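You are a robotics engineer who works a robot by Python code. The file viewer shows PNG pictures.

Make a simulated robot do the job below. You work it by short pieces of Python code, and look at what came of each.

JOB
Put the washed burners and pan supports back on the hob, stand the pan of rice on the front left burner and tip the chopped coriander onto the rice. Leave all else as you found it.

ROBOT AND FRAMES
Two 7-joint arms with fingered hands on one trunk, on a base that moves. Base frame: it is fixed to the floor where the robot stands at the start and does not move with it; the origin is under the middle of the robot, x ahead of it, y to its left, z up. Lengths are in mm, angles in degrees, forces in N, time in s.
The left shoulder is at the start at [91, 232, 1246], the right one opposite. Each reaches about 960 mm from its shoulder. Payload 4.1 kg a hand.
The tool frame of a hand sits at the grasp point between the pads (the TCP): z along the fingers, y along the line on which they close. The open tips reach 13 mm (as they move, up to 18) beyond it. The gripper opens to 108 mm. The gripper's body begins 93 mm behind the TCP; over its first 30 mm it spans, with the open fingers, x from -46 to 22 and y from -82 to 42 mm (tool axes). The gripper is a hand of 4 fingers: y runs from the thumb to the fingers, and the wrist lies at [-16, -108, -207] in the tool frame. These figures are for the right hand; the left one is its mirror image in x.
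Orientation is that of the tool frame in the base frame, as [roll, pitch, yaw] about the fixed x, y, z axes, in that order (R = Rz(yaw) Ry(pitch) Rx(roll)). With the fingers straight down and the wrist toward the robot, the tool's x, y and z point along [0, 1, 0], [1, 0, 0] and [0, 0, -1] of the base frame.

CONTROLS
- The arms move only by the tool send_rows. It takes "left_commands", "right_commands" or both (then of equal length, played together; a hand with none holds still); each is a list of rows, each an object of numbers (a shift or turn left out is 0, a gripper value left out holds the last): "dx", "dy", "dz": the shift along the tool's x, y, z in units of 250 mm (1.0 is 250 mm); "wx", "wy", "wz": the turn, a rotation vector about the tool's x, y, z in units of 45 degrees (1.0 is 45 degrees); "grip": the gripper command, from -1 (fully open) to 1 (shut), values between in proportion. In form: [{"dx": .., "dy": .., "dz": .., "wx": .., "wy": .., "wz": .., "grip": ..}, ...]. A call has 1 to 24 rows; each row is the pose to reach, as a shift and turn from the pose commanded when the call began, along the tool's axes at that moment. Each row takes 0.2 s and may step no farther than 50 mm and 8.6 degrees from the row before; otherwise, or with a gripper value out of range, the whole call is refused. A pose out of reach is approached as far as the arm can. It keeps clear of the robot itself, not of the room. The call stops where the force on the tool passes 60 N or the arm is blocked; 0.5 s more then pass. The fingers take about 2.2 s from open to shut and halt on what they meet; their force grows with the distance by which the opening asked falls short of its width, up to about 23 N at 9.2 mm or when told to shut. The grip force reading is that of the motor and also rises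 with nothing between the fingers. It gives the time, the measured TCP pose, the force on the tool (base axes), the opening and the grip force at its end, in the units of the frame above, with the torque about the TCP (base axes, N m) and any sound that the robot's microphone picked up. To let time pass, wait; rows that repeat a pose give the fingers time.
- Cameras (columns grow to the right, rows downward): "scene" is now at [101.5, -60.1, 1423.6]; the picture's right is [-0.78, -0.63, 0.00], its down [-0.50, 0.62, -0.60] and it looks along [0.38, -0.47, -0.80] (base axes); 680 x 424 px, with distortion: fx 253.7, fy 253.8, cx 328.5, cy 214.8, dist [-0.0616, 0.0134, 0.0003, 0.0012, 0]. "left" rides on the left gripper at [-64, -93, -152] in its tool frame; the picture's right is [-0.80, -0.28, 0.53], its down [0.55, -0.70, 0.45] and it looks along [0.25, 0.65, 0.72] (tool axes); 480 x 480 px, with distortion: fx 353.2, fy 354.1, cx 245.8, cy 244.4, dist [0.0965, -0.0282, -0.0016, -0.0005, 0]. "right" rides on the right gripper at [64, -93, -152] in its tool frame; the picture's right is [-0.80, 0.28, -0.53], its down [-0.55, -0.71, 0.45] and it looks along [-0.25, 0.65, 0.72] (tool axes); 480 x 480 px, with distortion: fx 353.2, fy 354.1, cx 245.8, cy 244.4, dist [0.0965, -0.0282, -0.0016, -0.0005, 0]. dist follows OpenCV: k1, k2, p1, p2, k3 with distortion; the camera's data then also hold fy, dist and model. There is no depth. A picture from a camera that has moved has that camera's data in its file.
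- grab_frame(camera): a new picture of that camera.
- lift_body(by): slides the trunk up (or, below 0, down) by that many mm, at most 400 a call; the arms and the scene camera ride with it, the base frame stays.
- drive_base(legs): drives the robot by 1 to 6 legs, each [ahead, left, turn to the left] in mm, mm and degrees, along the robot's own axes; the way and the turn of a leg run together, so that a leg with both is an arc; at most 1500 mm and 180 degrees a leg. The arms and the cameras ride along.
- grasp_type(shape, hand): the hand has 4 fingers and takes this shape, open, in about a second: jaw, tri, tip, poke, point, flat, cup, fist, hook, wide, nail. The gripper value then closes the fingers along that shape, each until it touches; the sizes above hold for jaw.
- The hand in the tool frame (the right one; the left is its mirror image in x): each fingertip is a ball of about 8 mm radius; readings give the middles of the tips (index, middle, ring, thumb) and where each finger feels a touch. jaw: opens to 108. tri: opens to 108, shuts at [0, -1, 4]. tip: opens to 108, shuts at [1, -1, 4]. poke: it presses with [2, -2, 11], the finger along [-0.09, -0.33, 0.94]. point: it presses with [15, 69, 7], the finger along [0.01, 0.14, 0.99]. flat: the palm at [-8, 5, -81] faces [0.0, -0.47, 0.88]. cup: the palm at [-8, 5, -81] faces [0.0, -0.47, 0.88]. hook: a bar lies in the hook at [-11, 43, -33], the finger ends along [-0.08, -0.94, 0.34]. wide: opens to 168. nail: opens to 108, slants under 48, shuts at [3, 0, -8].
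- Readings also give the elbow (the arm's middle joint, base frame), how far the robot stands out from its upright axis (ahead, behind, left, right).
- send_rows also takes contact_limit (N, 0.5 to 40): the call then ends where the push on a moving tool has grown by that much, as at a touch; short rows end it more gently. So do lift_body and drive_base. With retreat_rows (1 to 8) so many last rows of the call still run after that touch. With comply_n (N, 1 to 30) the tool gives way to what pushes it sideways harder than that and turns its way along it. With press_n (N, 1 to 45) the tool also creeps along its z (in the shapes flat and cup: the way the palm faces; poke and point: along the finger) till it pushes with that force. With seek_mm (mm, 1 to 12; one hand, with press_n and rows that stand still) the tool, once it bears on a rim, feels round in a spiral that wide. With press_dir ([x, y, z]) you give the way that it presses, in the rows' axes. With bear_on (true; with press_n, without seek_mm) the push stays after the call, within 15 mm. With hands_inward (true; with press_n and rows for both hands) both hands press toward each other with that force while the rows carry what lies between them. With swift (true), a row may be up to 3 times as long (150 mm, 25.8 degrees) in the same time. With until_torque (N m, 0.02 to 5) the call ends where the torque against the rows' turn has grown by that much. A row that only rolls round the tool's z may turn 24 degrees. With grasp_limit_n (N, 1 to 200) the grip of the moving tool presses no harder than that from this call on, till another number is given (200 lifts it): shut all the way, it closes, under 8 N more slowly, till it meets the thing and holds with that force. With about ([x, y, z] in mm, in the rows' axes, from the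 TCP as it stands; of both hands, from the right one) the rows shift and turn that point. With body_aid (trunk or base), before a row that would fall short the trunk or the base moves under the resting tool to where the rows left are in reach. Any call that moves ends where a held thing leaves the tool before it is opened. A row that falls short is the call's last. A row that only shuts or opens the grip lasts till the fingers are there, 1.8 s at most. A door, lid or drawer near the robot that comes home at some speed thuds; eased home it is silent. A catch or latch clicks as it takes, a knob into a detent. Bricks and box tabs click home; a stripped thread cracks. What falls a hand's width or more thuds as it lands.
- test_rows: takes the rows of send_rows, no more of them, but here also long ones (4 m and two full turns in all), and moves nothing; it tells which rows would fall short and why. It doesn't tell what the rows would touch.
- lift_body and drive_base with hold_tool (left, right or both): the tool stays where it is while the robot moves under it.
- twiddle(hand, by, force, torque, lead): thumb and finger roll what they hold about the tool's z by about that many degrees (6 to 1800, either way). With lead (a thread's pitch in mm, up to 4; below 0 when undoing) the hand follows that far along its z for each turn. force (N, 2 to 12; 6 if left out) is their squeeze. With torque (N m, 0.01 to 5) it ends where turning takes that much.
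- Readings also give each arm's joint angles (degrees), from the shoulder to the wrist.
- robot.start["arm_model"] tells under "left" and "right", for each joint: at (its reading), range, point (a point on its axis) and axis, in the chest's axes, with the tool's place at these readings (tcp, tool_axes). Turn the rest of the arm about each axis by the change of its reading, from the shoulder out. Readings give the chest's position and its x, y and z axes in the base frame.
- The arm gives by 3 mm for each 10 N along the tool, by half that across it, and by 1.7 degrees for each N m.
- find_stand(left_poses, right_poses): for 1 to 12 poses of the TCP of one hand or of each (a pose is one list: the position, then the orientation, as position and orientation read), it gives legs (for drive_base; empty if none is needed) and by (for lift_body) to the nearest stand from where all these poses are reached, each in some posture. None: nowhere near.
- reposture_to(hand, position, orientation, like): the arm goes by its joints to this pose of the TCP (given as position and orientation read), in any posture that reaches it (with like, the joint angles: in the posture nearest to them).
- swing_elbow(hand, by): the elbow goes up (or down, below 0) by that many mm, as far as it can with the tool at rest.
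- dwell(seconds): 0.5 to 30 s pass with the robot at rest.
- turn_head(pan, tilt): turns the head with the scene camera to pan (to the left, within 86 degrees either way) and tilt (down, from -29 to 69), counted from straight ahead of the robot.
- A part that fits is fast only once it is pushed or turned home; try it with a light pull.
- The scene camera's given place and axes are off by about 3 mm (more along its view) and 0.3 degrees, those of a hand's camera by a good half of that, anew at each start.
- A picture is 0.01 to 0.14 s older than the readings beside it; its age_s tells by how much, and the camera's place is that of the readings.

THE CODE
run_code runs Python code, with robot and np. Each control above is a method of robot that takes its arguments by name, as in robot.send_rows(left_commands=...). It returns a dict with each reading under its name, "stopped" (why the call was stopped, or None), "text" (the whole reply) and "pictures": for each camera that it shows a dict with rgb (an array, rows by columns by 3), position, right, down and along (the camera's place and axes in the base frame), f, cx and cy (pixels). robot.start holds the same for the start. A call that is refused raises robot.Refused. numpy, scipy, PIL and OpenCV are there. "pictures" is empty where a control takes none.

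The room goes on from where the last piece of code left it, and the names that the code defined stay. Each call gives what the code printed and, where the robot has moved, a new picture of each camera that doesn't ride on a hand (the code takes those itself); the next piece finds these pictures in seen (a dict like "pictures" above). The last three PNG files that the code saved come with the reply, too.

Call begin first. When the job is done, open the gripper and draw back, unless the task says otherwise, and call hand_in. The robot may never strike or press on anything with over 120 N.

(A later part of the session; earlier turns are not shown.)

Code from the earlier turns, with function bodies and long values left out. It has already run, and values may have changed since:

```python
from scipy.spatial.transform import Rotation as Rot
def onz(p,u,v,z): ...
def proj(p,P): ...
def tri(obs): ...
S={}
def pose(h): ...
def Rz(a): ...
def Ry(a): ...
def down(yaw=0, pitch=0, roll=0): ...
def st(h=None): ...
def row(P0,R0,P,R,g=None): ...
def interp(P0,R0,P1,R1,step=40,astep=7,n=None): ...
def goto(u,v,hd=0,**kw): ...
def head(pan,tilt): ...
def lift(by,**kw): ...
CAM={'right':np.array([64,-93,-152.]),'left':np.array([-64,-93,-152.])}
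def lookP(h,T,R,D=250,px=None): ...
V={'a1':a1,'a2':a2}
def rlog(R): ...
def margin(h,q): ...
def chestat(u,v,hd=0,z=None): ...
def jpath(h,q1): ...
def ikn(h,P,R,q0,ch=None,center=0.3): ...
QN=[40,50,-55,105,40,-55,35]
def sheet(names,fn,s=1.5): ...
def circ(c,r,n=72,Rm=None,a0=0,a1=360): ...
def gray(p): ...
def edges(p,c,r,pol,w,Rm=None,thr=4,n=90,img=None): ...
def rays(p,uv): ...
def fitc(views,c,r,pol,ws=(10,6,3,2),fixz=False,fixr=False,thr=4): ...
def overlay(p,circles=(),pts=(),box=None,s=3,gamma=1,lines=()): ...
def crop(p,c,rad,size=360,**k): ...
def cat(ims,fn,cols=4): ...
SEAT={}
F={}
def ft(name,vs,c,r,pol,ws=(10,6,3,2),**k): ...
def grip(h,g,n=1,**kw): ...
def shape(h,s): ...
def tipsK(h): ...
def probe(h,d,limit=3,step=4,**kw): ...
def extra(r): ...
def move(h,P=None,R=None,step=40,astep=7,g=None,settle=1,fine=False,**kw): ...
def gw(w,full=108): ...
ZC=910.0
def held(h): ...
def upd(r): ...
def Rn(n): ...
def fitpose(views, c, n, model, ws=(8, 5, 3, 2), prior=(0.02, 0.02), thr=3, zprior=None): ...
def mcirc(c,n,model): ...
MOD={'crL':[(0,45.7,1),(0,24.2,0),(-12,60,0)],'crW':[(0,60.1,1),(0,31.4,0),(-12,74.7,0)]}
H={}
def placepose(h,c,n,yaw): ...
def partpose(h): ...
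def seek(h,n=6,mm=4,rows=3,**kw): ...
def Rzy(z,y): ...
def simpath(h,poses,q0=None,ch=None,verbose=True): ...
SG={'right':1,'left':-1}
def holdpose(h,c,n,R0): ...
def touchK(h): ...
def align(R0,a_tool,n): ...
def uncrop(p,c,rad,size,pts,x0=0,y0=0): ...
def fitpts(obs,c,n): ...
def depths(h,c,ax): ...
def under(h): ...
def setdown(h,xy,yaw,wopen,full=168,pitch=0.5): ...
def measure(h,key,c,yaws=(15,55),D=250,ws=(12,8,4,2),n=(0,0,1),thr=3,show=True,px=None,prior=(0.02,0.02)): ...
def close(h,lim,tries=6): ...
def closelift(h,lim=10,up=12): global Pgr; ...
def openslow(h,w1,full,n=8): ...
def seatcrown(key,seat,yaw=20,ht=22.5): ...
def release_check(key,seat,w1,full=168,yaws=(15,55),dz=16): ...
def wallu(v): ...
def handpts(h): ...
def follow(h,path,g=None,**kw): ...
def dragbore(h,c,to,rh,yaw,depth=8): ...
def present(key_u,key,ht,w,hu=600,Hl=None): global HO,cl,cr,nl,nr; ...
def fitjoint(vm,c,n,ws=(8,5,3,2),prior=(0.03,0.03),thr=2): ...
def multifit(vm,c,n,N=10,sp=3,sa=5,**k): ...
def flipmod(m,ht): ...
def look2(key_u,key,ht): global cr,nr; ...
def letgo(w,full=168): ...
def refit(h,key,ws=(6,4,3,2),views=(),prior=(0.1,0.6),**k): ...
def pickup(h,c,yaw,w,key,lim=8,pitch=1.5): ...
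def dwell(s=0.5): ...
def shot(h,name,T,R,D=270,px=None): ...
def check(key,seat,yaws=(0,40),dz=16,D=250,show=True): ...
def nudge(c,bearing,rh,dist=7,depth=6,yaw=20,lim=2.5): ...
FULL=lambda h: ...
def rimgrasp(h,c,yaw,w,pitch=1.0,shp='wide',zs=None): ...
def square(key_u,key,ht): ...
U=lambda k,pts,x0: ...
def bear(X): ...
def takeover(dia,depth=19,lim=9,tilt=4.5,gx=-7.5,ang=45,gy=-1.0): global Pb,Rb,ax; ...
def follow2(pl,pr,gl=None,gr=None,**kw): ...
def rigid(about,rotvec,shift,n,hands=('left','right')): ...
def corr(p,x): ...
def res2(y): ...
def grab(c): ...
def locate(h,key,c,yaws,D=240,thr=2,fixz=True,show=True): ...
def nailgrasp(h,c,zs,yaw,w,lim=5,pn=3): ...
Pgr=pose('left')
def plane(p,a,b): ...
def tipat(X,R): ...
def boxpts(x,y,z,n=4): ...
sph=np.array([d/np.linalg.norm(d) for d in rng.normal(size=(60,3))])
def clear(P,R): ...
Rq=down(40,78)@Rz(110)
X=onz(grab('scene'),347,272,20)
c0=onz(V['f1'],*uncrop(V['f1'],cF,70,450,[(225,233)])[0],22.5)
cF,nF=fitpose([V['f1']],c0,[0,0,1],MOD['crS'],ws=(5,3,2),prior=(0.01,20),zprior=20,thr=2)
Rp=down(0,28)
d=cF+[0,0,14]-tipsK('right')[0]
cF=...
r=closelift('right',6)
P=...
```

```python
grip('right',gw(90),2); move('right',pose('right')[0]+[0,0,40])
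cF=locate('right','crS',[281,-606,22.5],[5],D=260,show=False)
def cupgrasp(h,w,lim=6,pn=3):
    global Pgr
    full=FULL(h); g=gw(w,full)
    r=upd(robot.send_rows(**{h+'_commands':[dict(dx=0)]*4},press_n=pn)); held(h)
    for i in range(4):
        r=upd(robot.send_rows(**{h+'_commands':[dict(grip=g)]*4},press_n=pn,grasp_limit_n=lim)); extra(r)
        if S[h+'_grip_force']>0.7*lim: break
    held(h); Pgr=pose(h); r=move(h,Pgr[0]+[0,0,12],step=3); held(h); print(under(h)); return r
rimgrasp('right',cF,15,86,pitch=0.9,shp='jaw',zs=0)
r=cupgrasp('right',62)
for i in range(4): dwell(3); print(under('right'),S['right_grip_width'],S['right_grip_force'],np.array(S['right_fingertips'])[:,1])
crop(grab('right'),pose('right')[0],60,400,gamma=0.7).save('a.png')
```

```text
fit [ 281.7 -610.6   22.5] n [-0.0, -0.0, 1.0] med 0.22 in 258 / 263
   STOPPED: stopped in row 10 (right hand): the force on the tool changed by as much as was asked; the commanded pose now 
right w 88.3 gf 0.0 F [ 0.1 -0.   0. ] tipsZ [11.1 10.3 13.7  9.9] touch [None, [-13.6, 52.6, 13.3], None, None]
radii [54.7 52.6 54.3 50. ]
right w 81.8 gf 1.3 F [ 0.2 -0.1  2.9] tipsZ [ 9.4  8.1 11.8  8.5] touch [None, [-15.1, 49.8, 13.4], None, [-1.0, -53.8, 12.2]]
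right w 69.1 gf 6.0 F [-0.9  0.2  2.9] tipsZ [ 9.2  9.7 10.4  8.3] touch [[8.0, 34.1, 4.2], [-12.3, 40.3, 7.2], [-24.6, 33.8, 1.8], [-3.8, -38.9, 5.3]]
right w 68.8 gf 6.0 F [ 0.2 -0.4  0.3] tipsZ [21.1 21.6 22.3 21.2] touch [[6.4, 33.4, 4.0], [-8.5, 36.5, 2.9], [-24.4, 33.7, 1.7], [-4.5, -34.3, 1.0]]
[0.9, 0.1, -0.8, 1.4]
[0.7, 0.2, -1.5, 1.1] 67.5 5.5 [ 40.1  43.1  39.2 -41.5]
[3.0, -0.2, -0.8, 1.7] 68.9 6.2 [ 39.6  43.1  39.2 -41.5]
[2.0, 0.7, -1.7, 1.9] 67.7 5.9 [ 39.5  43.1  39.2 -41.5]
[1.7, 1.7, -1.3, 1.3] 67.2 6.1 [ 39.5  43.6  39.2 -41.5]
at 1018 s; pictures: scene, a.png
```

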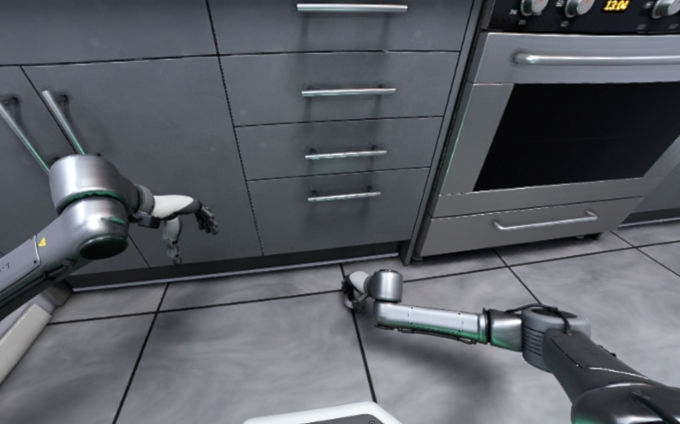

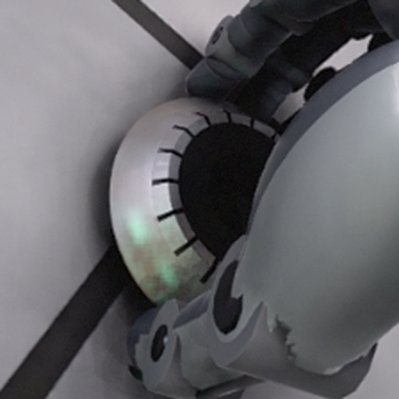

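```python
P,R=Pgr; H['right']=(R.T@(cF-P),R.T@np.array([0,0,1.]))
P,R=pose('right'); move('right',[260,-660,270],R,step=20); print(under('right'))
goto(-390,-443,0); print([(h,(pose(h)[0]+handpts(h)@pose(h)[1].T)[:,0].max().round()) for h in('left','right')],under('right'))
lift(400); print(under('right')); lift(1340-S['chest position'][2]); print(under('right')); st()
P=pose('right')[0]
if P[2]>1000:
    goto(-390,-800,0); goto(0,-800,0); held('right'); print(under('right')); head(0,48); st()
```

```text
[1.9, 3.2, -1.2, 1.3]
[('left', np.float64(247.0)), ('right', np.float64(270.0))] [3.8, 2.4, -2.6, 1.7]
[4.2, 2.6, -1.3, 2.2]
[4.2, 3.5, -1.9, 1.7]
left P [ 173.5 -221.4 1179.2] z [0.0, -0.0, -1.0] y [0.91, -0.42, 0.0] F [ 0.6  0.1 -0.5] w 89.0 gf 0.0 q [42, 60, -28, 136, 60, -87, 43] elb [-93, 92, 1233]
right P [ 207.1 -656.  1061.4] z [-0.0, 0.08, -1.0] y [0.97, 0.26, 0.02] F [-0.5  0.5 -0.2] w 66.2 gf 6.3 q [47, 68, -60, 128, 40, -62, 65] elb [-94, -994, 1270]
base [-387.6 -442.6    0.2] chest z 1341.7 out [672.0, 289.0, 615.0, 621.0] t 1033.5
   > heard : thud
   STOPPED: stopped in leg 1: the held thing left the tool; the commanded pose is now the measured one
right w 60.8 gf 0.0 F [-0.1 -0.6 -1.1] tipsZ [1058.9 1057.2 1059.5 1056.7] touch None
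[None, None, None, None]
left P [ 551.3 -575.4 1180.3] z [0.0, -0.0, -1.0] y [0.91, -0.42, 0.0] F [ 0.9 -0.2 -0.6] w 89.0 gf 0.1 q [42, 60, -28, 136, 60, -87, 43] elb [285, -258, 1234]
right P [  583.5 -1010.3  1061.8] z [-0.0, 0.08, -1.0] y [0.97, 0.26, 0.02] F [-0.9 -0.7  0.6] w 60.8 gf 0.0 q [47, 68, -60, 128, 41, -62, 65] elb [280, -1347, 1270]
base [ -10.7 -793.9    0.1] chest z 1341.9 out [671.0, 289.0, 615.0, 621.0] t 1041.6
at 1042 s; pictures: scene
```

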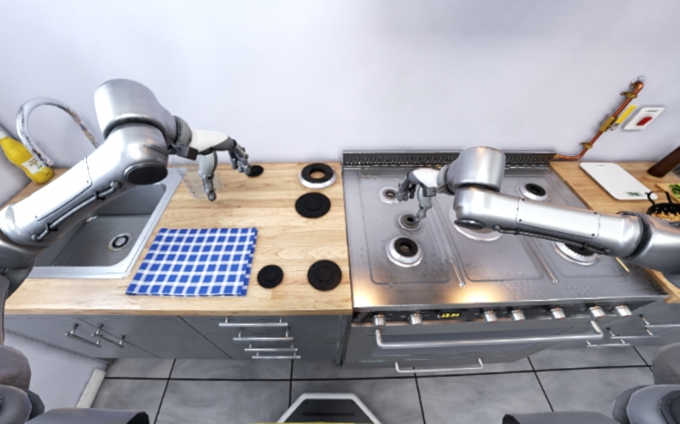

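```python
grip('right',gw(95),1)
X=onz(grab('scene'),408,221,910); print(X)
shot('right','t0',X,down(15),290,(140,220)); shot('right','t1',X,down(60),290,(140,220))
sheet(['t0','t1'],'a.png',1.4)
```

```text
[  669.  -1059.9   910. ]
at 1048 s; pictures: scene, a.png
```

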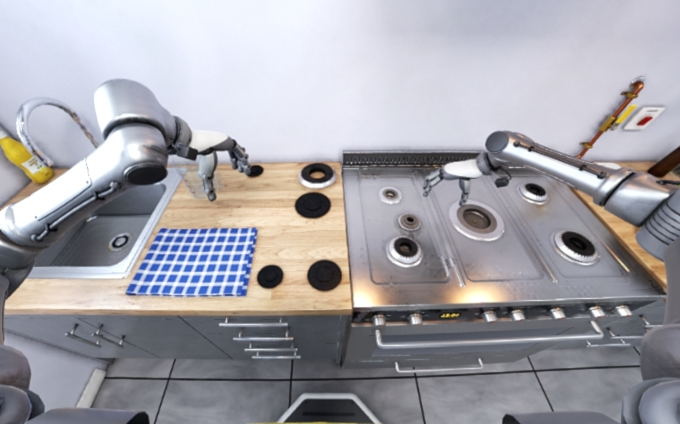

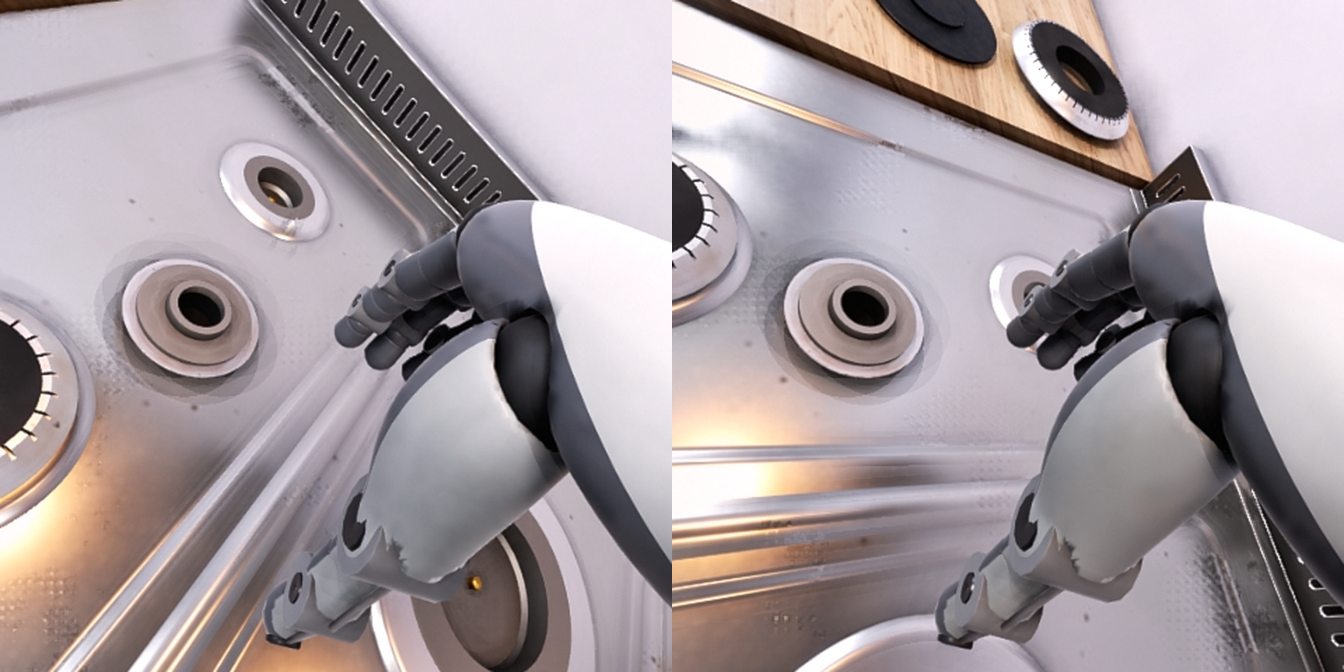

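```python
cS,nS=multifit([(V['t0'],MOD['crSu']),(V['t1'],MOD['crSu'])],tri([(V['t0'],200/1.4,307/1.4),(V['t1'],(863-672)/1.4,304/1.4)])[0],[0,0,1],N=4,sp=1,sa=2)
TP=np.vstack([boxpts((-51,25),(-82,44),(-140,-85)),boxpts((-38,0),(-15,42),(-68,-24)),boxpts((-51,25),(0,55),(-90,-65)),np.array([0,44,4])+sph*8.5,np.array([-5,-44,3])+sph*8.5,np.array([0,58,-30])+sph*10,np.array([-5,-62,-30])+sph*11,CAM['right']+sph*28,np.array([-16,-108,-207])+sph*62])
for t in(-78,-72,-65,-45,35,45,55,65):
    R=down(90)@Ry(t); h_=(TP@R.T)[:,2]; print(t,'z',np.round(R[:,2],2).tolist(),'x',np.round(R[:,0],2).tolist(),'lowest rel TCP',h_.min().round())
for yaw in(90,60,30,0):
  for bv,bu in[(-450,0),(-600,0),(-450,-80)]:
    ch=chestat(bu,bv,0); c=np.array([600,-690,930.]); best=[]
    for sgn in(1,-1):
        q0,ok=ikn('right',c,down(yaw)@Ry(45*sgn),ikn('right',c,down(yaw),QN,ch)[0],ch)
        q,w=simpath('right',[(c+[0,0,20],down(yaw)),(c+[0,0,20],down(yaw)@Ry(-68*sgn))],q0,ch,False); best.append(round(min(w,margin('right',q0)) if ok else -999))
    print(yaw,bv,bu,best)
```

```text
mfit [  667.1 -1062.7   917.6] [-0.021, -0.015, 1.0] 605 711
   mfit [  667.1 -1062.7   917.6] [-0.022, -0.015, 1.0] 605 711
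-78 z [0.98, -0.0, -0.21] x [-0.21, 0.0, -0.98] lowest rel TCP -59.0
-72 z [0.95, -0.0, -0.31] x [-0.31, 0.0, -0.95] lowest rel TCP -41.0
-65 z [0.91, -0.0, -0.42] x [-0.42, 0.0, -0.91] lowest rel TCP -20.0
-45 z [0.71, -0.0, -0.71] x [-0.71, 0.0, -0.71] lowest rel TCP -11.0
35 z [-0.57, 0.0, -0.82] x [-0.82, 0.0, 0.57] lowest rel TCP -14.0
45 z [-0.71, 0.0, -0.71] x [-0.71, 0.0, 0.71] lowest rel TCP -14.0
55 z [-0.82, 0.0, -0.57] x [-0.57, 0.0, 0.82] lowest rel TCP -17.0
65 z [-0.91, 0.0, -0.42] x [-0.42, 0.0, 0.91] lowest rel TCP -24.0
90 -450 0 [-999, -200]
90 -600 0 [13, -200]
90 -450 -80 [-999, -400]
60 -450 0 [24, -99]
60 -600 0 [28, 23]
60 -450 -80 [-999, -300]
30 -450 0 [26, 27]
30 -600 0 [10, 26]
30 -450 -80 [35, 31]
0 -450 0 [-100, 9]
0 -600 0 [-200, 13]
0 -450 -80 [7, 18]
at 1048 s; pictures: none, as the robot has not moved
```

```python
def rimgrasp(h,c,yaw,w,pitch=1.0,shp='wide',zs=None,tilt=6):
    s=SG[h]
    if S[h+'_shape']!=shp: shape(h,shp)
    grip(h,gw(w,FULL(h)),3)
    tp=np.array(S[h+'_fingertips'])
    if shp in('wide','jaw'): Rg=down(yaw,pitch)@Ry(tilt*s); gc=np.array([-8.0*s,0,tp[[0,1,3],2].mean()])
    elif shp=='tri': Rg=down(yaw,pitch); gc=np.array([-2.0*s,0,tp[[0,1,3],2].mean()])
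    else: Rg=down(yaw,pitch); gc=tp[[0,3]].mean(0)
    Pg=np.array([c[0],c[1],(ZC if zs is None else zs)+8])-Rg@gc
    move(h,Pg+[0,0,45],Rg); move(h,Pg+[0,0,22],Rg,fine=True)
    probe(h,[0,0,-28],2.5,3); held(h); T=tipsK(h)-[c[0],c[1],0]; print('radii',np.linalg.norm(T[:,:2],axis=1))
ZH=894.5
rimgrasp('right',cS,70,88,pitch=0.7,shp='jaw',zs=ZH)
tz=tipsK('right')[:,2].mean(); print(tz)
move('right',pose('right')[0]+[0,0,np.clip(905.3-tz,0,2.5)],settle=1)
for i in range(4):
    grip('right',gw(58),2,grasp_limit_n=6)
    if S['right_grip_force']>4: break
held('right'); P,R=pose('right')
r=move('right',P+[0,0,14],step=5,settle=0); u=under('right'); print(u)
if not r['stopped'] and min(x for x in u if x is not None)>-1.6:
    tgt=np.array([600,-700,P[2]])
    follow('right',interp(P+[0,0,14],R,P+[0,30,38],R,20)+interp(P+[0,30,38],R,tgt+[0,0,36],R,35)+interp(tgt+[0,0,36],R,tgt+[0,0,23],R,10)); print(under('right'))
    probe('right',[0,0,-14],2,3); held('right'); openslow('right',90,108,5); move('right',pose('right')[0]+[0,0,45],step=15)
    shape('right','tip'); goto(0,-600,0)
    cS=locate('right','crSu',[605,-700,933],[60,20])
```

```text
off by [-3.6  1.3  1.4] 0.2
   STOPPED: stopped in row 9 (right hand): the force on the tool changed by as much as was asked; the commanded pose now l
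right w 86.9 gf 0.1 F [ 0.7  0.1 -1. ] tipsZ [908.8 906.6 909.1 906.1] touch [None, [-14.3, 52.9, 12.7], None, None]
radii [56.7 54.7 58.1 48.6]
907.6451500306994
right w 66.7 gf 6.2 F [0.2 0.  0.9] tipsZ [908.3 906.8 907.4 906.8] touch [[6.4, 35.3, 3.6], [-10.7, 38.4, 5.6], [-24.0, 31.4, -1.0], [-5.0, -36.5, 1.0]]
[0.6, 3.4, 1.8, 3.0]
[1.9, 3.0, 1.6, 2.0]
   STOPPED: stopped in row 5 (right hand): the force on the tool changed by as much as was asked; the commanded pose now l
right w 66.7 gf 6.0 F [-0.2  0.6  0.5] tipsZ [921.3 919.8 920.2 919.3] touch [[6.6, 35.1, 1.6], [-10.0, 38.1, 5.1], [-23.8, 31.3, -1.5], [-5.1, -35.9, 1.6]]
   fit [ 605.8 -701.8  934.4] n [-0.0, -0.0, 1.0] med 0.18 in 685 / 699
at 1074 s; pictures: scene, a.png
```

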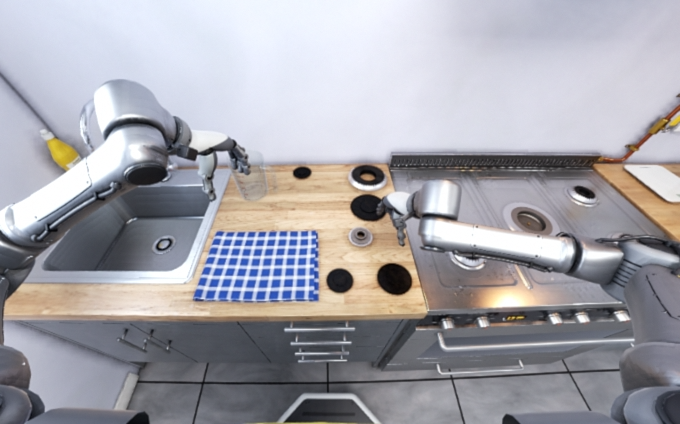

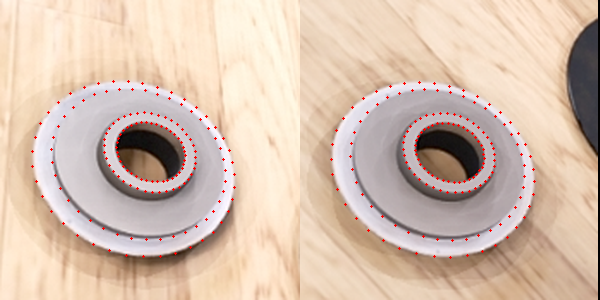

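```python
move('left',[560,-330,1180],down(-25))
grip('right',gw(88),3); tp=np.array(S['right_fingertips']); print(tp[[0,3]])
pa=np.array([0,43.5,4.2]); pb=np.array([-5,-43.5,2.6]); pm=(pa+pb)/2; pax=(pa-pb)/np.linalg.norm(pa-pb)
def Rflip(yaw,t):
    yd=Rz(yaw)@[1.,0,0]; return Rot.from_rotvec(yd*t,degrees=True).as_matrix()@align(down(yaw),pax,yd)
YW=60; R0=Rflip(YW,-52); print(np.round(R0[:,0],2),np.round(R0[:,2],2))
cp=np.array([cS[0],cS[1],918.])
move('right',cp+[0,0,70]-R0@pm,R0,astep=6); move('right',cp+[0,0,22]-R0@pm,R0,step=12,fine=True); print(tipsK('right')[[0,3]]-cp)
probe('right',[0,0,-26],2,2); held('right'); print(tipsK('right')[[0,3]]-cp); st('right')
def flippath(c0,c1,t0,t1,n):
    out=[]
    for k in range(1,n+1):
        s=k/n; t=t0+(t1-t0)*s; th=np.radians(t-t0)
        hh=max(37*np.sin(th),12.5*np.cos(th)+22.5*np.sin(th))+2+9*np.sin(np.pi*min(1,s*1.0))**0.5
        c=c0+(c1-c0)*s; R=Rflip(YW,t); out.append((np.array([c[0],c[1],ZC+hh])-R@pm,R))
    return out
path=flippath(cp,np.array([565,-680,0.]),-52,67,16); P0,R0_=pose('right')
print(robot.test_rows(right_commands=[row(P0,R0_,*p) for p in path])['text'][:200]); print([round(float((P+TP@R.T)[:,2].min())) for P,R in path])
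overlay(grab('right'),s=1).save('a.png')
```

```text
[[  0.6  52.2   4.1]
 [ -5.1 -51.8   3.1]]
[-0.5  0.4 -0.8] [ 0.7 -0.4 -0.6]
[[ 25.7  46.1  23.9]
 [-26.2 -44.2  22.6]]
   STOPPED: stopped in row 13 (right hand): the force on the tool changed by as much as was asked; the commanded pose now 
right w 88.2 gf 0.1 F [ 0.7 -0.8  0.7] tipsZ [920.1 959.4 976.8 919. ] touch [None, None, None, [-1.4, -56.2, 10.0]]
[[ 25.6  46.1   2.1]
 [-26.2 -44.2   1. ]]
right P [ 601.8 -698.9  920. ] z [0.69, -0.38, -0.62] y [0.52, 0.85, 0.06] F [ 0.7 -0.8  0.7] w 88.2 gf 0.1 q [45, 41, -92, 108, -24, -66, 42] elb [346, -1037, 1143]
every row is in reach
right fingertips at the last pose, as now bent (base frame): [[771.0, -397.0, 943.0], [813.0, -463.0, 957.0], [827.0, -470.0, 945.0], [753.0, -499.0, 942.0]]
[923, 927, 930, 933, 935, 938, 941, 944, 946, 947, 948, 948, 947, 941, 932, 921]
at 1085 s; pictures: scene, a.png
```

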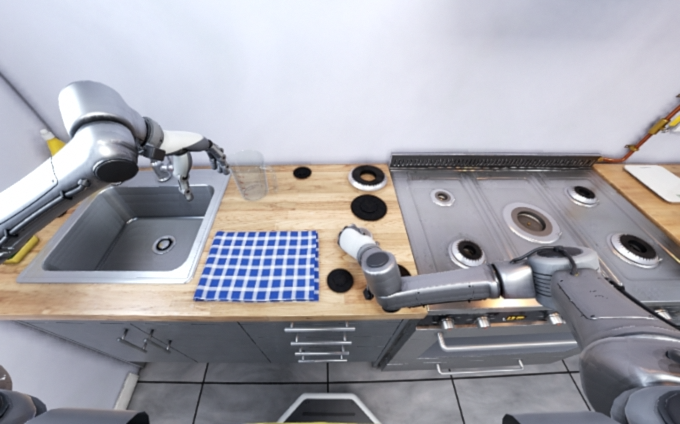

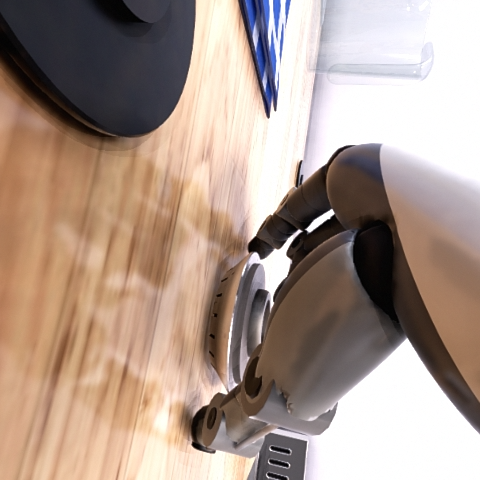

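```python
move('right',pose('right')[0]+[0,0,2.3],settle=2)
for i in range(5):
    grip('right',gw(63),2,grasp_limit_n=5)
    if S['right_grip_force']>3.7: break
held('right'); dz=[None if t is None else round(float(t[2]-c[2]),1) for t,c in zip(touchK('right'),tipsK('right'))]; print(dz)
if dz[0] is not None and dz[3] is not None and max(abs(dz[0]),abs(dz[3]))<2.6:
    r=follow('right',path+[path[-1]]); held('right'); print(tipsK('right')[[0,3]])
    cat([overlay(grab('right'),s=1),crop(grab('scene'),[570,-690,930],130,480)],'a.png')
```

```text
right w 69.8 gf 5.0 F [-0.1  0.7  0.4] tipsZ [921.6 964.5 981.9 920.2] touch [[-1.9, 37.8, 3.6], None, None, [-5.3, -35.0, 1.3]]
[1.0, None, None, 2.0]
   STOPPED: stopped in row 14 (right hand): the held thing left the tool; the commanded pose is now the measured one
right w 62.7 gf 0.0 F [-0.5 -0.2  0.7] tipsZ [956.5 994.  987.9 956.2] touch None
[[ 592.8 -651.6  956.5]
 [ 553.8 -719.   956.2]]
at 1091 s; pictures: scene, a.png
```

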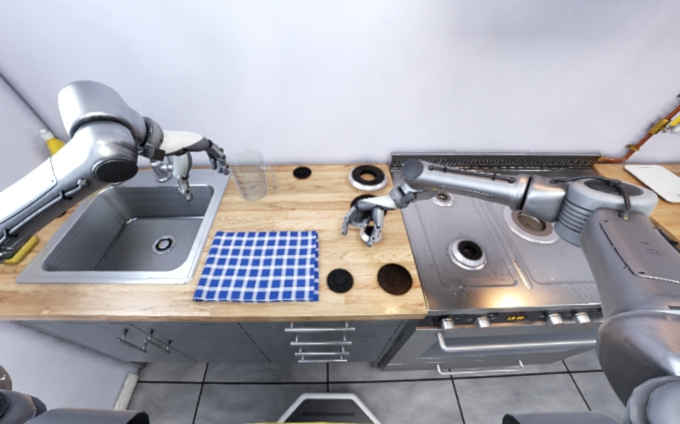

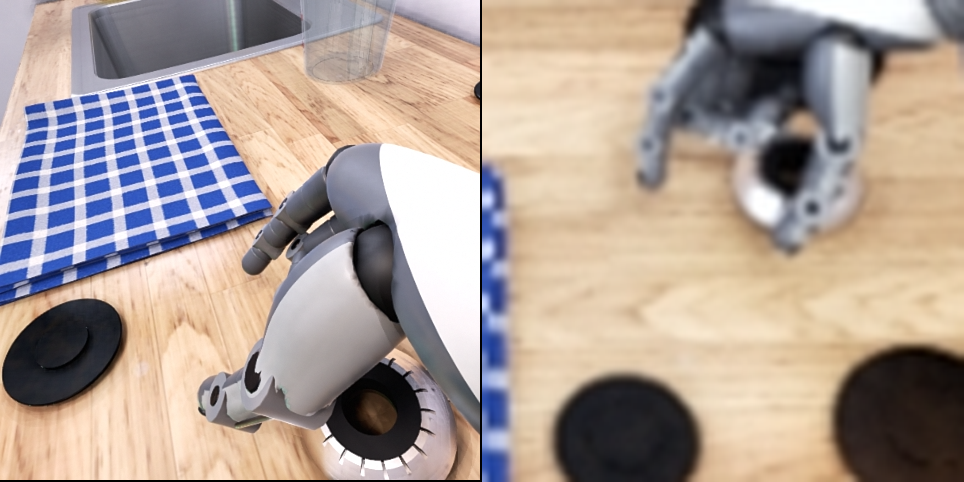

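```python
move('right',pose('right')[0]+[0,0,70],step=15); move('right',[600,-740,1050],down(25),astep=6)
shape('right','jaw'); grip('right',gw(88),2); goto(0,-790,0)
def seatpos(seat,yaws=(0,35),D=220):
    sx=SEAT[seat]; vs=[shot('right','t%d'%i,sx[:3],down(y),D) for i,y in enumerate(yaws)]
    x,e,n_=fitc(vs,[sx[0],sx[1],902.3],sx[3],1,(8,4,2),fixz=True); print('seat',x,e,n_); SEAT[seat]=x; return x
seatpos('BL')
c,n=check('crM','FL',show=False)
X=onz(grab('scene'),*proj(grab('scene'),[612,-722,930])[0],930)
move('right',[600,-830,1020],down(25))
p=shot('right','t0',[615,-725,933],down(20),240)
cS,n=multifit([(p,MOD['crS'])],[615,-725,933],[0,0,1],N=14,sp=7,sa=0.1,ws=(14,8,4,2),prior=(0.01,20))
cS=onz(p,*proj(p,cS)[0],933); cS=locate('right','crS',cS,[20,55])
```

```text
seat [  806.3 -1023.9   902.3    18.5] 0.13 180
   mfit [  557.  -1029.4   920.4] [-0.007, -0.004, 1.0] 399 498
   mfit [  557.  -1029.4   920.4] [-0.007, -0.004, 1.0] 397 498
offset [-0.6 -1.1 18.1] tilt 0.5 bearing -146.0
   mfit [ 617.3 -734.9  931.7] [0.001, -0.0, 1.0] 213 249
   mfit [ 617.3 -734.8  931.6] [0.0, -0.002, 1.0] 213 246
   fit [ 618.  -734.3  931.5] n [-0.0, -0.0, 1.0] med 0.34 in 463 / 512
at 1118 s; pictures: scene, a.png
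```

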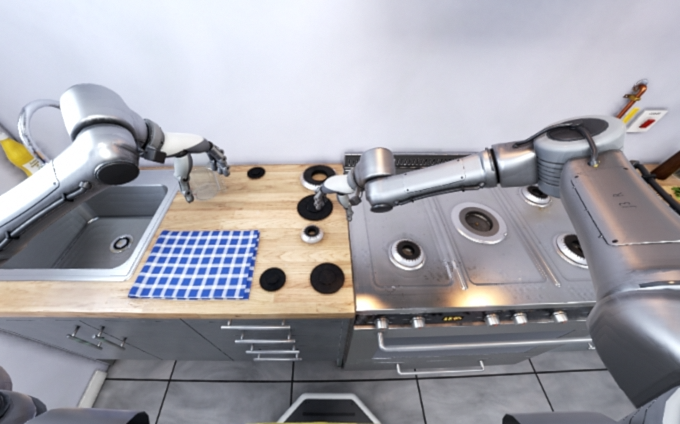

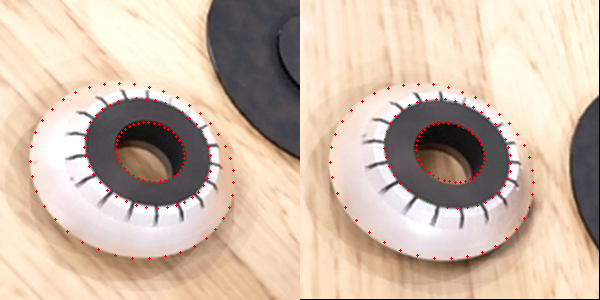

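```python
cS[2]=933
rimgrasp('right',cS,18,86,pitch=0.9,shp='jaw')
r=cupgrasp('right',60); u=under('right')
if not r['stopped'] and min(x for x in u if x is not None)>-2:
    P,R=Pgr; H['right']=(R.T@(cS-P),R.T@np.array([0,0,1.])); sx=SEAT['BL']
    P1,R1=placepose('right',sx[:3]+[0,0,42],[0,0,1],18); P0,R0=pose('right'); Pu=P0+[0,0,12]
    r=follow('right',interp(P0,R0,Pu,R0,12)+interp(Pu,R0,P1+[-20,30,10],R1,40)+interp(P1+[-20,30,10],R1,P1,R1,15)+[(P1,R1)]*3); print(under('right'))
    c,n=refit('right','crS',ws=(6,4,3,2),prior=(0.1,0.4))
    P1,R1=placepose('right',sx[:3]+[0,0,29],[0,0,1],18); move('right',P1,R1,step=6,fine=True)
    probe('right',[0,0,-18],2,2); held('right'); c,n=refit('right','crS',ws=(4,3,2),prior=(0.1,0.3)); print('offset',c-sx[:3])
    openslow('right',86,108,8); move('right',pose('right')[0]+[0,0,45],step=12)
    c,n=check('crS','BL',D=220)
```

```text
STOPPED: stopped in row 9 (right hand): the force on the tool changed by as much as was asked; the commanded pose now l
right w 86.3 gf 0.1 F [ 0.4 -1.   0.9] tipsZ [924.8 923.3 926.  922.1] touch [None, None, [-32.0, 53.2, 8.7], None]
radii [54.  52.1 56.7 48. ]
right w 86.3 gf 0.1 F [-1.  -0.6  2.2] tipsZ [924.3 922.8 923.9 921.6] touch [None, None, [-31.2, 54.3, 8.1], None]
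right w 67.1 gf 5.6 F [0.7 0.3 2.7] tipsZ [922.  919.7 922.6 920. ] touch [[6.9, 32.4, 5.1], [-9.9, 36.3, 3.5], [-25.5, 31.7, 1.5], [-4.1, -35.9, 2.3]]
right w 67.7 gf 6.6 F [ 0.8 -0.4 -0.8] tipsZ [933.1 930.7 933.6 931.2] touch [[7.0, 32.9, 4.6], [-10.3, 36.1, 4.4], [-24.9, 32.1, 2.1], [-4.8, -35.6, 2.9]]
[-0.8, 0.0, -2.7, -0.2]
at 1129 s; pictures: scene
```

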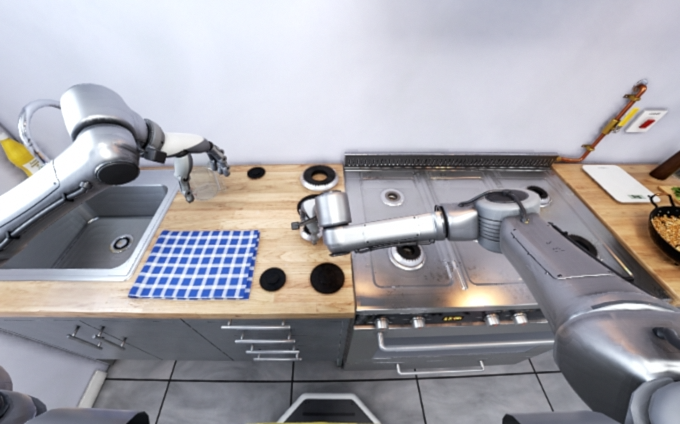

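```python
move('right',pose('right')[0]+[-40,10,-4],step=14,settle=0); probe('right',[0,0,-14],2,3); openslow('right',88,108,5); move('right',pose('right')[0]+[0,0,40],step=15)
p=shot('right','t0',[578,-724,933],down(20),240)
cS,n=multifit([(p,MOD['crS'])],[578,-724,933],[0,0,1],N=10,sp=4,sa=0.1,ws=(12,8,4,2),prior=(0.01,20)); cS=onz(p,*proj(p,cS)[0],933); print(cS)
rimgrasp('right',cS,18,86,pitch=0.7,shp='jaw')
r=cupgrasp('right',60); u=under('right')
if not r['stopped'] and min(x for x in u if x is not None)>-2 and np.mean([x for x in u if x is not None])>0:
    P,R=Pgr; H['right']=(R.T@(cS-P),R.T@np.array([0,0,1.])); sx=SEAT['BL']
    P1,R1=placepose('right',sx[:3]+[0,0,42],[0,0,1],18); P0,R0=pose('right'); Pu=P0+[0,0,14]
    r=follow('right',interp(P0,R0,Pu,R0,14)+interp(Pu,R0,P1+[-20,30,12],R1,40)+interp(P1+[-20,30,12],R1,P1,R1,15)+[(P1,R1)]*3); print(under('right'))
    c,n=refit('right','crS',ws=(6,4,3,2),prior=(0.1,0.4))
    P1,R1=placepose('right',sx[:3]+[0,0,29],[0,0,1],18); move('right',P1,R1,step=6,fine=True)
    probe('right',[0,0,-18],2,2); held('right'); c,n=refit('right','crS',ws=(4,3,2),prior=(0.1,0.3)); print('offset',c-sx[:3])
    openslow('right',86,108,8); move('right',pose('right')[0]+[0,0,45],step=12)
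    c,n=check('crS','BL',D=220)
```

```text
STOPPED: stopped in row 4 (right hand): the force on the tool changed by as much as was asked; the commanded pose now l
   mfit [ 579.7 -725.   932.1] [0.0, 0.0, 1.0] 226 263
   mfit [ 579.7 -725.   932. ] [-0.0, 0.0, 1.0] 225 263
[ 579.1 -725.2  933. ]
   STOPPED: stopped in row 10 (right hand): the force on the tool changed by as much as was asked; the commanded pose now 
right w 86.4 gf 0.0 F [ 0.3  0.1 -0.3] tipsZ [921.4 921.3 922.6 920.8] touch [None, [-13.7, 50.9, 12.9], None, None]
radii [55.3 53.2 55.8 48.8]
right w 86.2 gf 0.1 F [ 0.6 -1.7  3.5] tipsZ [920.5 920.2 921.7 919.1] touch [None, [-14.6, 51.1, 13.4], None, None]
right w 67.8 gf 6.2 F [ 1.1 -0.1  4.3] tipsZ [920.  919.9 921.  919.3] touch [[6.9, 35.0, 4.2], [-11.0, 41.0, 8.7], [-24.4, 33.2, 0.3], [-6.2, -36.6, 4.4]]
right w 66.7 gf 5.9 F [-0.3 -0.1  0.5] tipsZ [931.2 930.7 931.8 930.7] touch [[6.3, 33.8, 3.7], [-9.0, 37.0, 2.6], [-25.1, 33.4, 1.0], [-4.0, -35.3, 1.2]]
[1.5, 1.2, -0.5, 2.0]
[1.3, 1.5, -0.3, 2.4]
   fit [  805.9 -1023.    949.6] n [0.024, -0.071, 0.997] med 0.42 in 56 / 70
   STOPPED: stopped in row 4 (right hand): the force on the tool changed by as much as was asked; the commanded pose now l
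right w 57.5 gf 5.8 F [ 0.2 -0.7  0.8] tipsZ [911.4 912.1 914.1 911. ] touch [[8.6, 37.0, -10.8], None, [-25.9, 38.1, -9.8], [-2.4, -32.6, 2.7]]
   fit [  809.2 -1023.7   923.8] n [0.028, -0.059, 0.998] med 0.36 in 71 / 82
offset [ 2.9  0.2 21.5]
   mfit [  809.7 -1026.6   916. ] [0.012, -0.022, 1.0] 104 150
   mfit [  809.8 -1019.2   920.1] [0.071, 0.037, 0.997] 102 159
offset [ 3.4 -2.6 13.7] tilt 1.5 bearing -61.0
at 1164 s; pictures: scene, a.png
```

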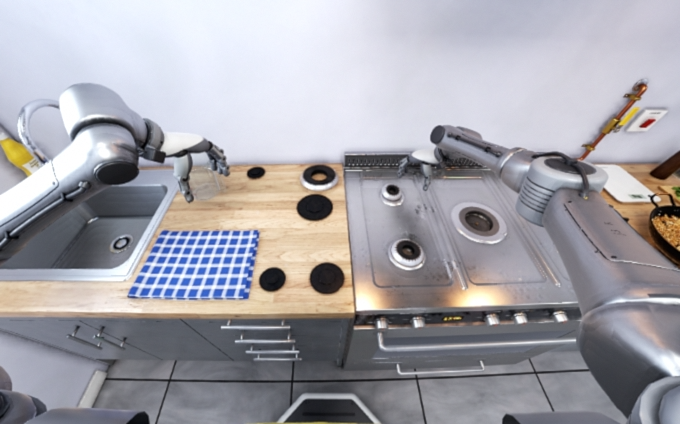

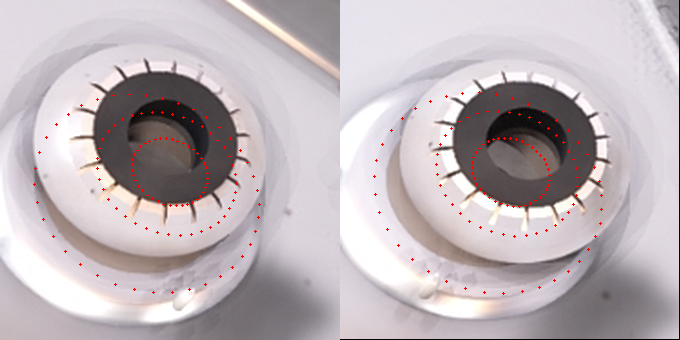

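```python
c_=c.copy()
X,e=tri([(V['t0'],*uncrop(V['t0'],c_,36.9*1.6,340,[(168,133)])[0]),(V['t1'],*uncrop(V['t1'],c_,36.9*1.6,340,[(527,140)],340)[0])]); print(X,e)
c,n=multifit([(V['t0'],MOD['crS']),(V['t1'],MOD['crS'])],X,[0,0,1],N=6,sp=1,sa=4,ws=(6,4,2),thr=3); sx=SEAT['BL']
stem=c-n*23-sx[:3]; print(c-sx[:3],stem)
bearing=np.degrees(np.arctan2(-stem[1],-stem[0])); dist=np.linalg.norm(stem[:2]); print(bearing,dist)
nudge(c,bearing,12.3,dist=dist+2,depth=5,lim=2.2)
c,n=check('crS','BL',D=220)
```

```text
[  816.  -1019.2   923.2] [0.8, 0.8]
   mfit [  815.7 -1020.4   922.9] [-0.24, -0.064, 0.969] 398 496
   mfit [  815.7 -1020.4   922.9] [-0.241, -0.064, 0.968] 398 496
[ 9.4  3.5 20.6] [15.   5.  -1.7]
-161.44623896116155 15.777868163809186
   STOPPED: stopped in row 15 (right hand): the force on the tool changed by as much as was asked; the commanded pose now 
right w 0.0 gf 0.1 F [1.3 0.1 1.3] tipsZ [920.1 970.3 976.1 964.5] touch [[3.2, -5.9, 0.9], None, None, None]
tip rel [-19.5  -3.9  -2.8]
   mfit [  808.3 -1022.8   916.2] [-0.013, -0.015, 1.0] 436 513
   mfit [  808.3 -1022.8   916.2] [-0.013, -0.015, 1.0] 435 513
offset [ 2.   1.2 13.9] tilt 1.1 bearing -130.0
at 1183 s; pictures: scene, a.png
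```

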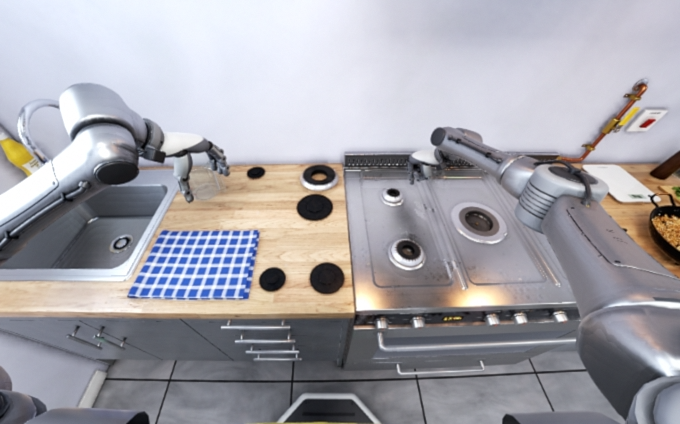

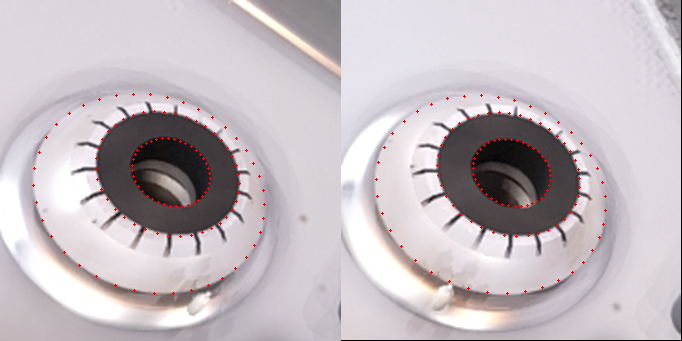

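```python
move('right',[600,-900,1050],down(25)); shape('right','tri'); grip('right',gw(60),2)
goto(-170,-600,0)
MOD['capMu']=[(0,16.2,0),(-4,37.4,1)]; MOD['capLu']=[(0,21.3,0),(-4,49,1)]; MOD['capWu']=[(0,28,0),(-4,64,1)]
vs=[shot('right','e0',[420,-660,912],down(0,10),300,(140,240)),shot('right','e1',[420,-660,912],down(60),300,(140,240)),shot('right','e2',[420,-740,912],down(30,-12),300,(140,240))]
for k,c0,r0 in[('capM2',[461,-633,914],37.4),('capL',[468,-785,914],49)]:
    x,e,n_=fitc(vs,c0,r0,1,(5,3,2)); print(k,x,e,n_); x,e,n_=fitc(vs,[x[0],x[1],913],r0,1,(3,2),fixz=True); print(k,x,e,n_); F[k]=(x,[])
def edgeu(v): return 375+(-600-v)*0.019
cat([overlay(p,s=1.2,lines=[[[edgeu(v),v,910] for v in(-500,-850)]]) for p in vs],'a.png')
```

```text
capM2 [ 463.3 -632.2  913.4   37.7] 0.31 259
capM2 [ 463.5 -632.   913.    37.7] 0.32 260
capL [ 469.7 -784.   912.1   49.1] 0.37 168
capL [ 469.2 -783.9  913.    49. ] 0.36 148
at 1198 s; pictures: scene, a.png
```

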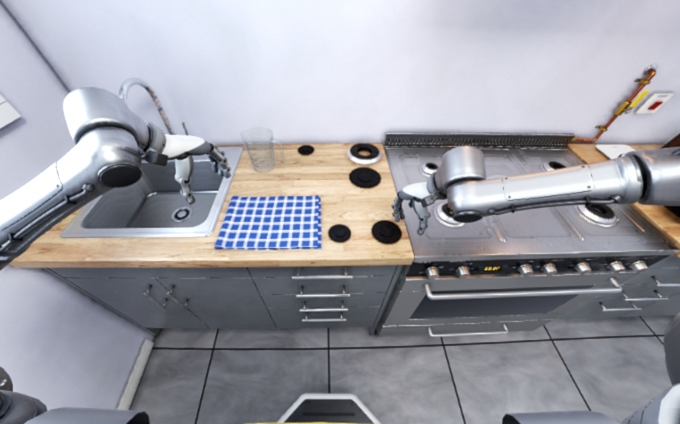

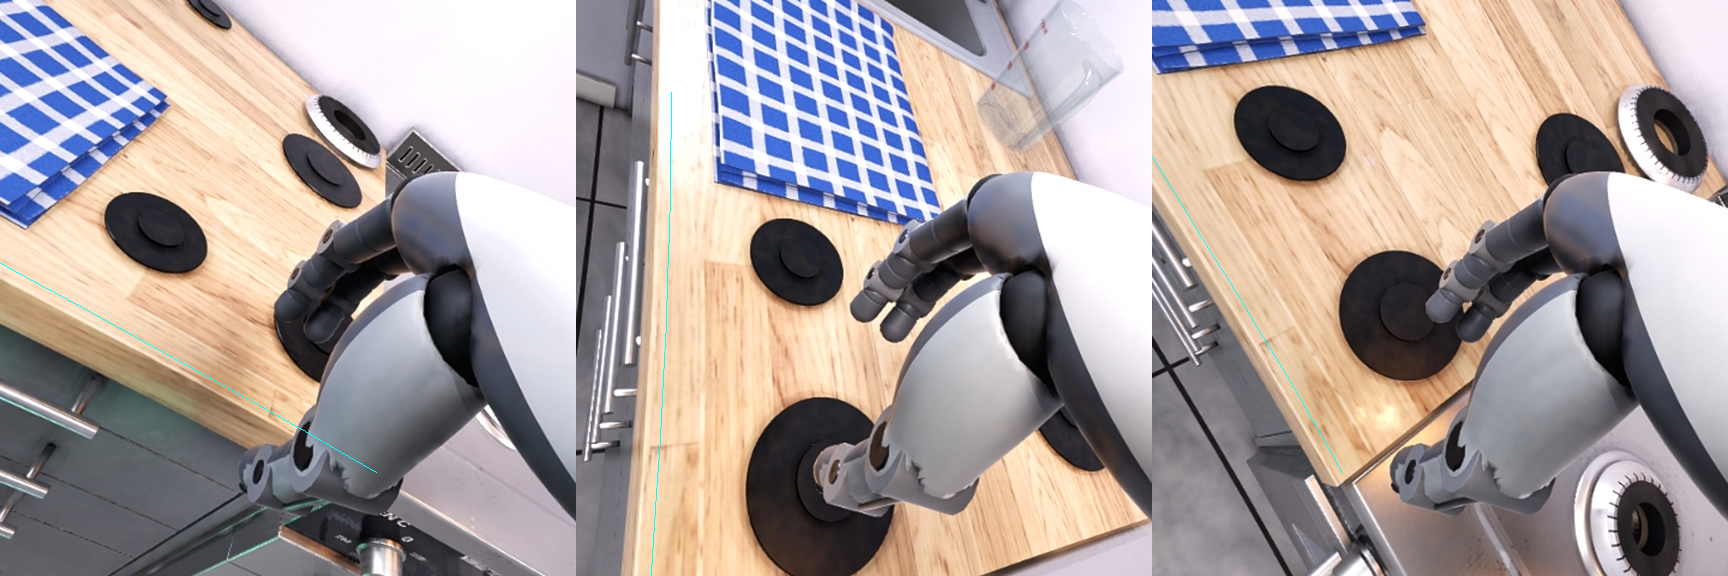

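```python
shape('right','poke'); dwell(1); tip=np.array(S['right_fingertips'])[0]
Rp=down(10,60); EDGE={}
for v in(-635,-790):
    move('right',tipat([330,v,960],Rp),Rp,astep=6); move('right',tipat([348,v,894],Rp),Rp,step=15,fine=True)
    probe('right',[30,0,0],3,2); held('right'); print(tipsK('right')[0],touchK('right')); EDGE[v]=tipsK('right')[0][0]
    move('right',tipat([335,v,894],Rp),Rp)
move('right',tipat([330,-790,980],Rp),Rp); st('right')
for bu in(-120,-200,-280):
  for bv in(-350,-500):
    for cz in(1250,1340):
        ch=chestat(bu,bv,0,cz); q0,ok=ikn('right',[400,-640,980],down(10,20),QN,ch)
        q,w1=simpath('right',[([330,-640,915],down(5,90)),([362,-640,912],down(5,90))],q0,ch,False)
        q2,w2=simpath('right',[([470,-680,1010],down(5,40)),([500,-700,1010],down(5,40)@Rz(-90)),([520,-720,1010],down(5,45)@Rz(-179))],q,ch,False)
        print(bu,bv,cz,round(w1),np.round(q).astype(int).tolist(),round(w2),np.round(q2).astype(int).tolist())
```

```text
STOPPED: stopped in row 9 (right hand): the force on the tool changed by as much as was asked; the commanded pose now l
right w 0.0 gf 0.1 F [-1.   1.2  0.1] tipsZ [893.6 918.2 919.  916.3] touch [[6.3, 2.8, 12.3], None, None, None]
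[ 358.3 -634.3  893.6] [array([ 367.1, -629.2,  892.6]), None, None, None]
   STOPPED: stopped in row 10 (right hand): the force on the tool changed by as much as was asked; the commanded pose now 
right w 0.0 gf 0.0 F [-2.2  0.9 -0.2] tipsZ [893.1 916.7 917.2 914.8] touch [[4.6, 3.0, 11.6], None, None, None]
[ 361.4 -787.8  893.1] [array([ 370.1, -783.9,  891.8]), None, None, None]
right P [ 328.2 -793.7  981.9] z [0.85, 0.15, -0.5] y [0.5, 0.08, 0.87] F [ 0.2  0.2 -0.5] w 0.0 gf 0.1 q [26, 58, -89, 111, -77, -77, 128] elb [48, -1137, 1150]
-120 -350 1250 8 [-1, 51, -48, 92, -117, -78, 154] 19 [65, 75, -67, 91, -91, 76, 26]
-120 -350 1340 12 [-14, -6, 9, 78, -19, 66, 18] 19 [70, 73, -87, 88, -89, 59, 26]
-120 -500 1250 5 [6, 37, -58, 93, -117, -77, 136] -100 [106, 58, -122, 96, -71, 49, 42]
-120 -500 1340 18 [8, 30, -62, 73, -119, -86, 146] 25 [88, 57, -107, 92, -87, 53, 47]
-200 -350 1250 11 [-6, -9, 13, 88, -27, 51, 26] 19 [83, 67, -93, 73, -77, 66, 16]
-200 -350 1340 14 [-3, -5, 12, 69, -19, 64, 16] 20 [75, 63, -92, 69, -80, 59, 15]
-200 -500 1250 15 [13, 34, -56, 84, -113, -74, 140] 17 [96, 54, -109, 77, -71, 59, 32]
-200 -500 1340 21 [15, 27, -60, 64, -116, -83, 151] 29 [83, 50, -100, 73, -82, 58, 34]
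-280 -350 1250 13 [5, -7, 17, 76, -27, 50, 23] 20 [84, 55, -96, 49, -69, 69, 3]
-280 -350 1340 16 [9, -3, 15, 55, -18, 65, 14] 21 [76, 50, -94, 44, -71, 63, 1]
-280 -500 1250 25 [21, 30, -54, 72, -112, -71, 147] 31 [91, 44, -103, 54, -68, 66, 19]
-280 -500 1340 14 [24, 23, -60, 50, -114, -82, 158] 22 [81, 40, -95, 49, -77, 63, 19]
at 1217 s; pictures: scene
```

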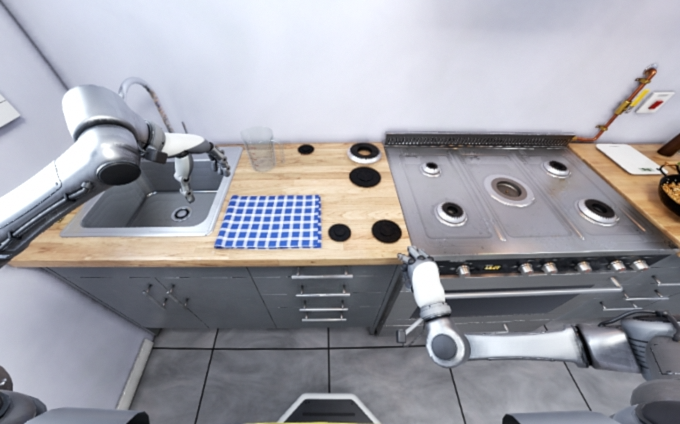

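```python
def edgeu(v): return 366.7+(-600-v)*0.0195
CAPR={'S':26.0,'M':37.5,'L':49.0,'W':64.0}; BOSS={'S':10.5,'M':16.2,'L':21.3,'W':28.0}
def findcap(c,r,z=913,h='right',yaw=10,D=250,R=None):
    p=shot(h,'cap',[c[0],c[1],z],down(yaw) if R is None else R,D)
    x,e,n_=fitc([p],[c[0],c[1],z],r,1,(16,10,5,3,2),fixz=True,thr=3); print('cap',x,e,n_); return x
def pushcap(c,r,to,h='right',zs=None,yaw=None):
    zs=ZC if zs is None else zs
    c=np.array(c[:2],float); to=np.array(to,float); d=to-c; L=np.linalg.norm(d); d/=L
    if yaw is None: yaw=np.degrees(np.arctan2(-d[1],-d[0]))
    if S[h+'_shape']!='tri': shape(h,'tri')
    grip(h,gw(min(2*r+16,100)),3); tp=np.array(S[h+'_fingertips']); fm=tp[:2].mean(0); R=down(yaw,-4)
    rho=np.sqrt((r+6.2)**2-9.5**2)
    P=np.array([*(c-d*(rho+6)),zs+9.4])-R@fm
    move(h,P+[0,0,40],R); move(h,P+[0,0,10],R,fine=True,step=12); probe(h,[0,0,-16],2,2)
    z=pose(h)[0][2]+0.5; print('finger z',tipsK(h)[:2,2])
    P1=np.array([*(to-d*rho),0])-R@fm; P1[2]=z
    move(h,P1,R,step=8,fine=True,contact_limit=8); held(h)
    move(h,pose(h)[0]+[-d[0]*3,-d[1]*3,45],R,step=12)
goto(-200,-520,0)
move('right',[430,-680,1000],down(10),astep=6)
x=F['capM2'][0]; v=-640
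pushcap(x,37.5,(edgeu(v)+37.5-17,v)); x=findcap([edgeu(v)+20,v],37.5); print('overhang',edgeu(x[1])-x[0]+37.5)
crop(V['cap'],x[:3],80,400,circles=[x],lines=[[[edgeu(v_),v_,910] for v_ in(-550,-750)]],gamma=0.8).save('a.png')
```

```text
STOPPED: stopped in row 7 (right hand): the force on the tool changed by as much as was asked; the commanded pose now l
finger z [919.3 920. ]
right w 89.4 gf 0.1 F [-0.4  0.6 -1. ] tipsZ [918.5 919.3 986.3 928. ] touch None
cap [ 387.8 -638.2  913.    37.7] 0.13 90
overhang 17.169090790277494
at 1236 s; pictures: scene, a.png
```

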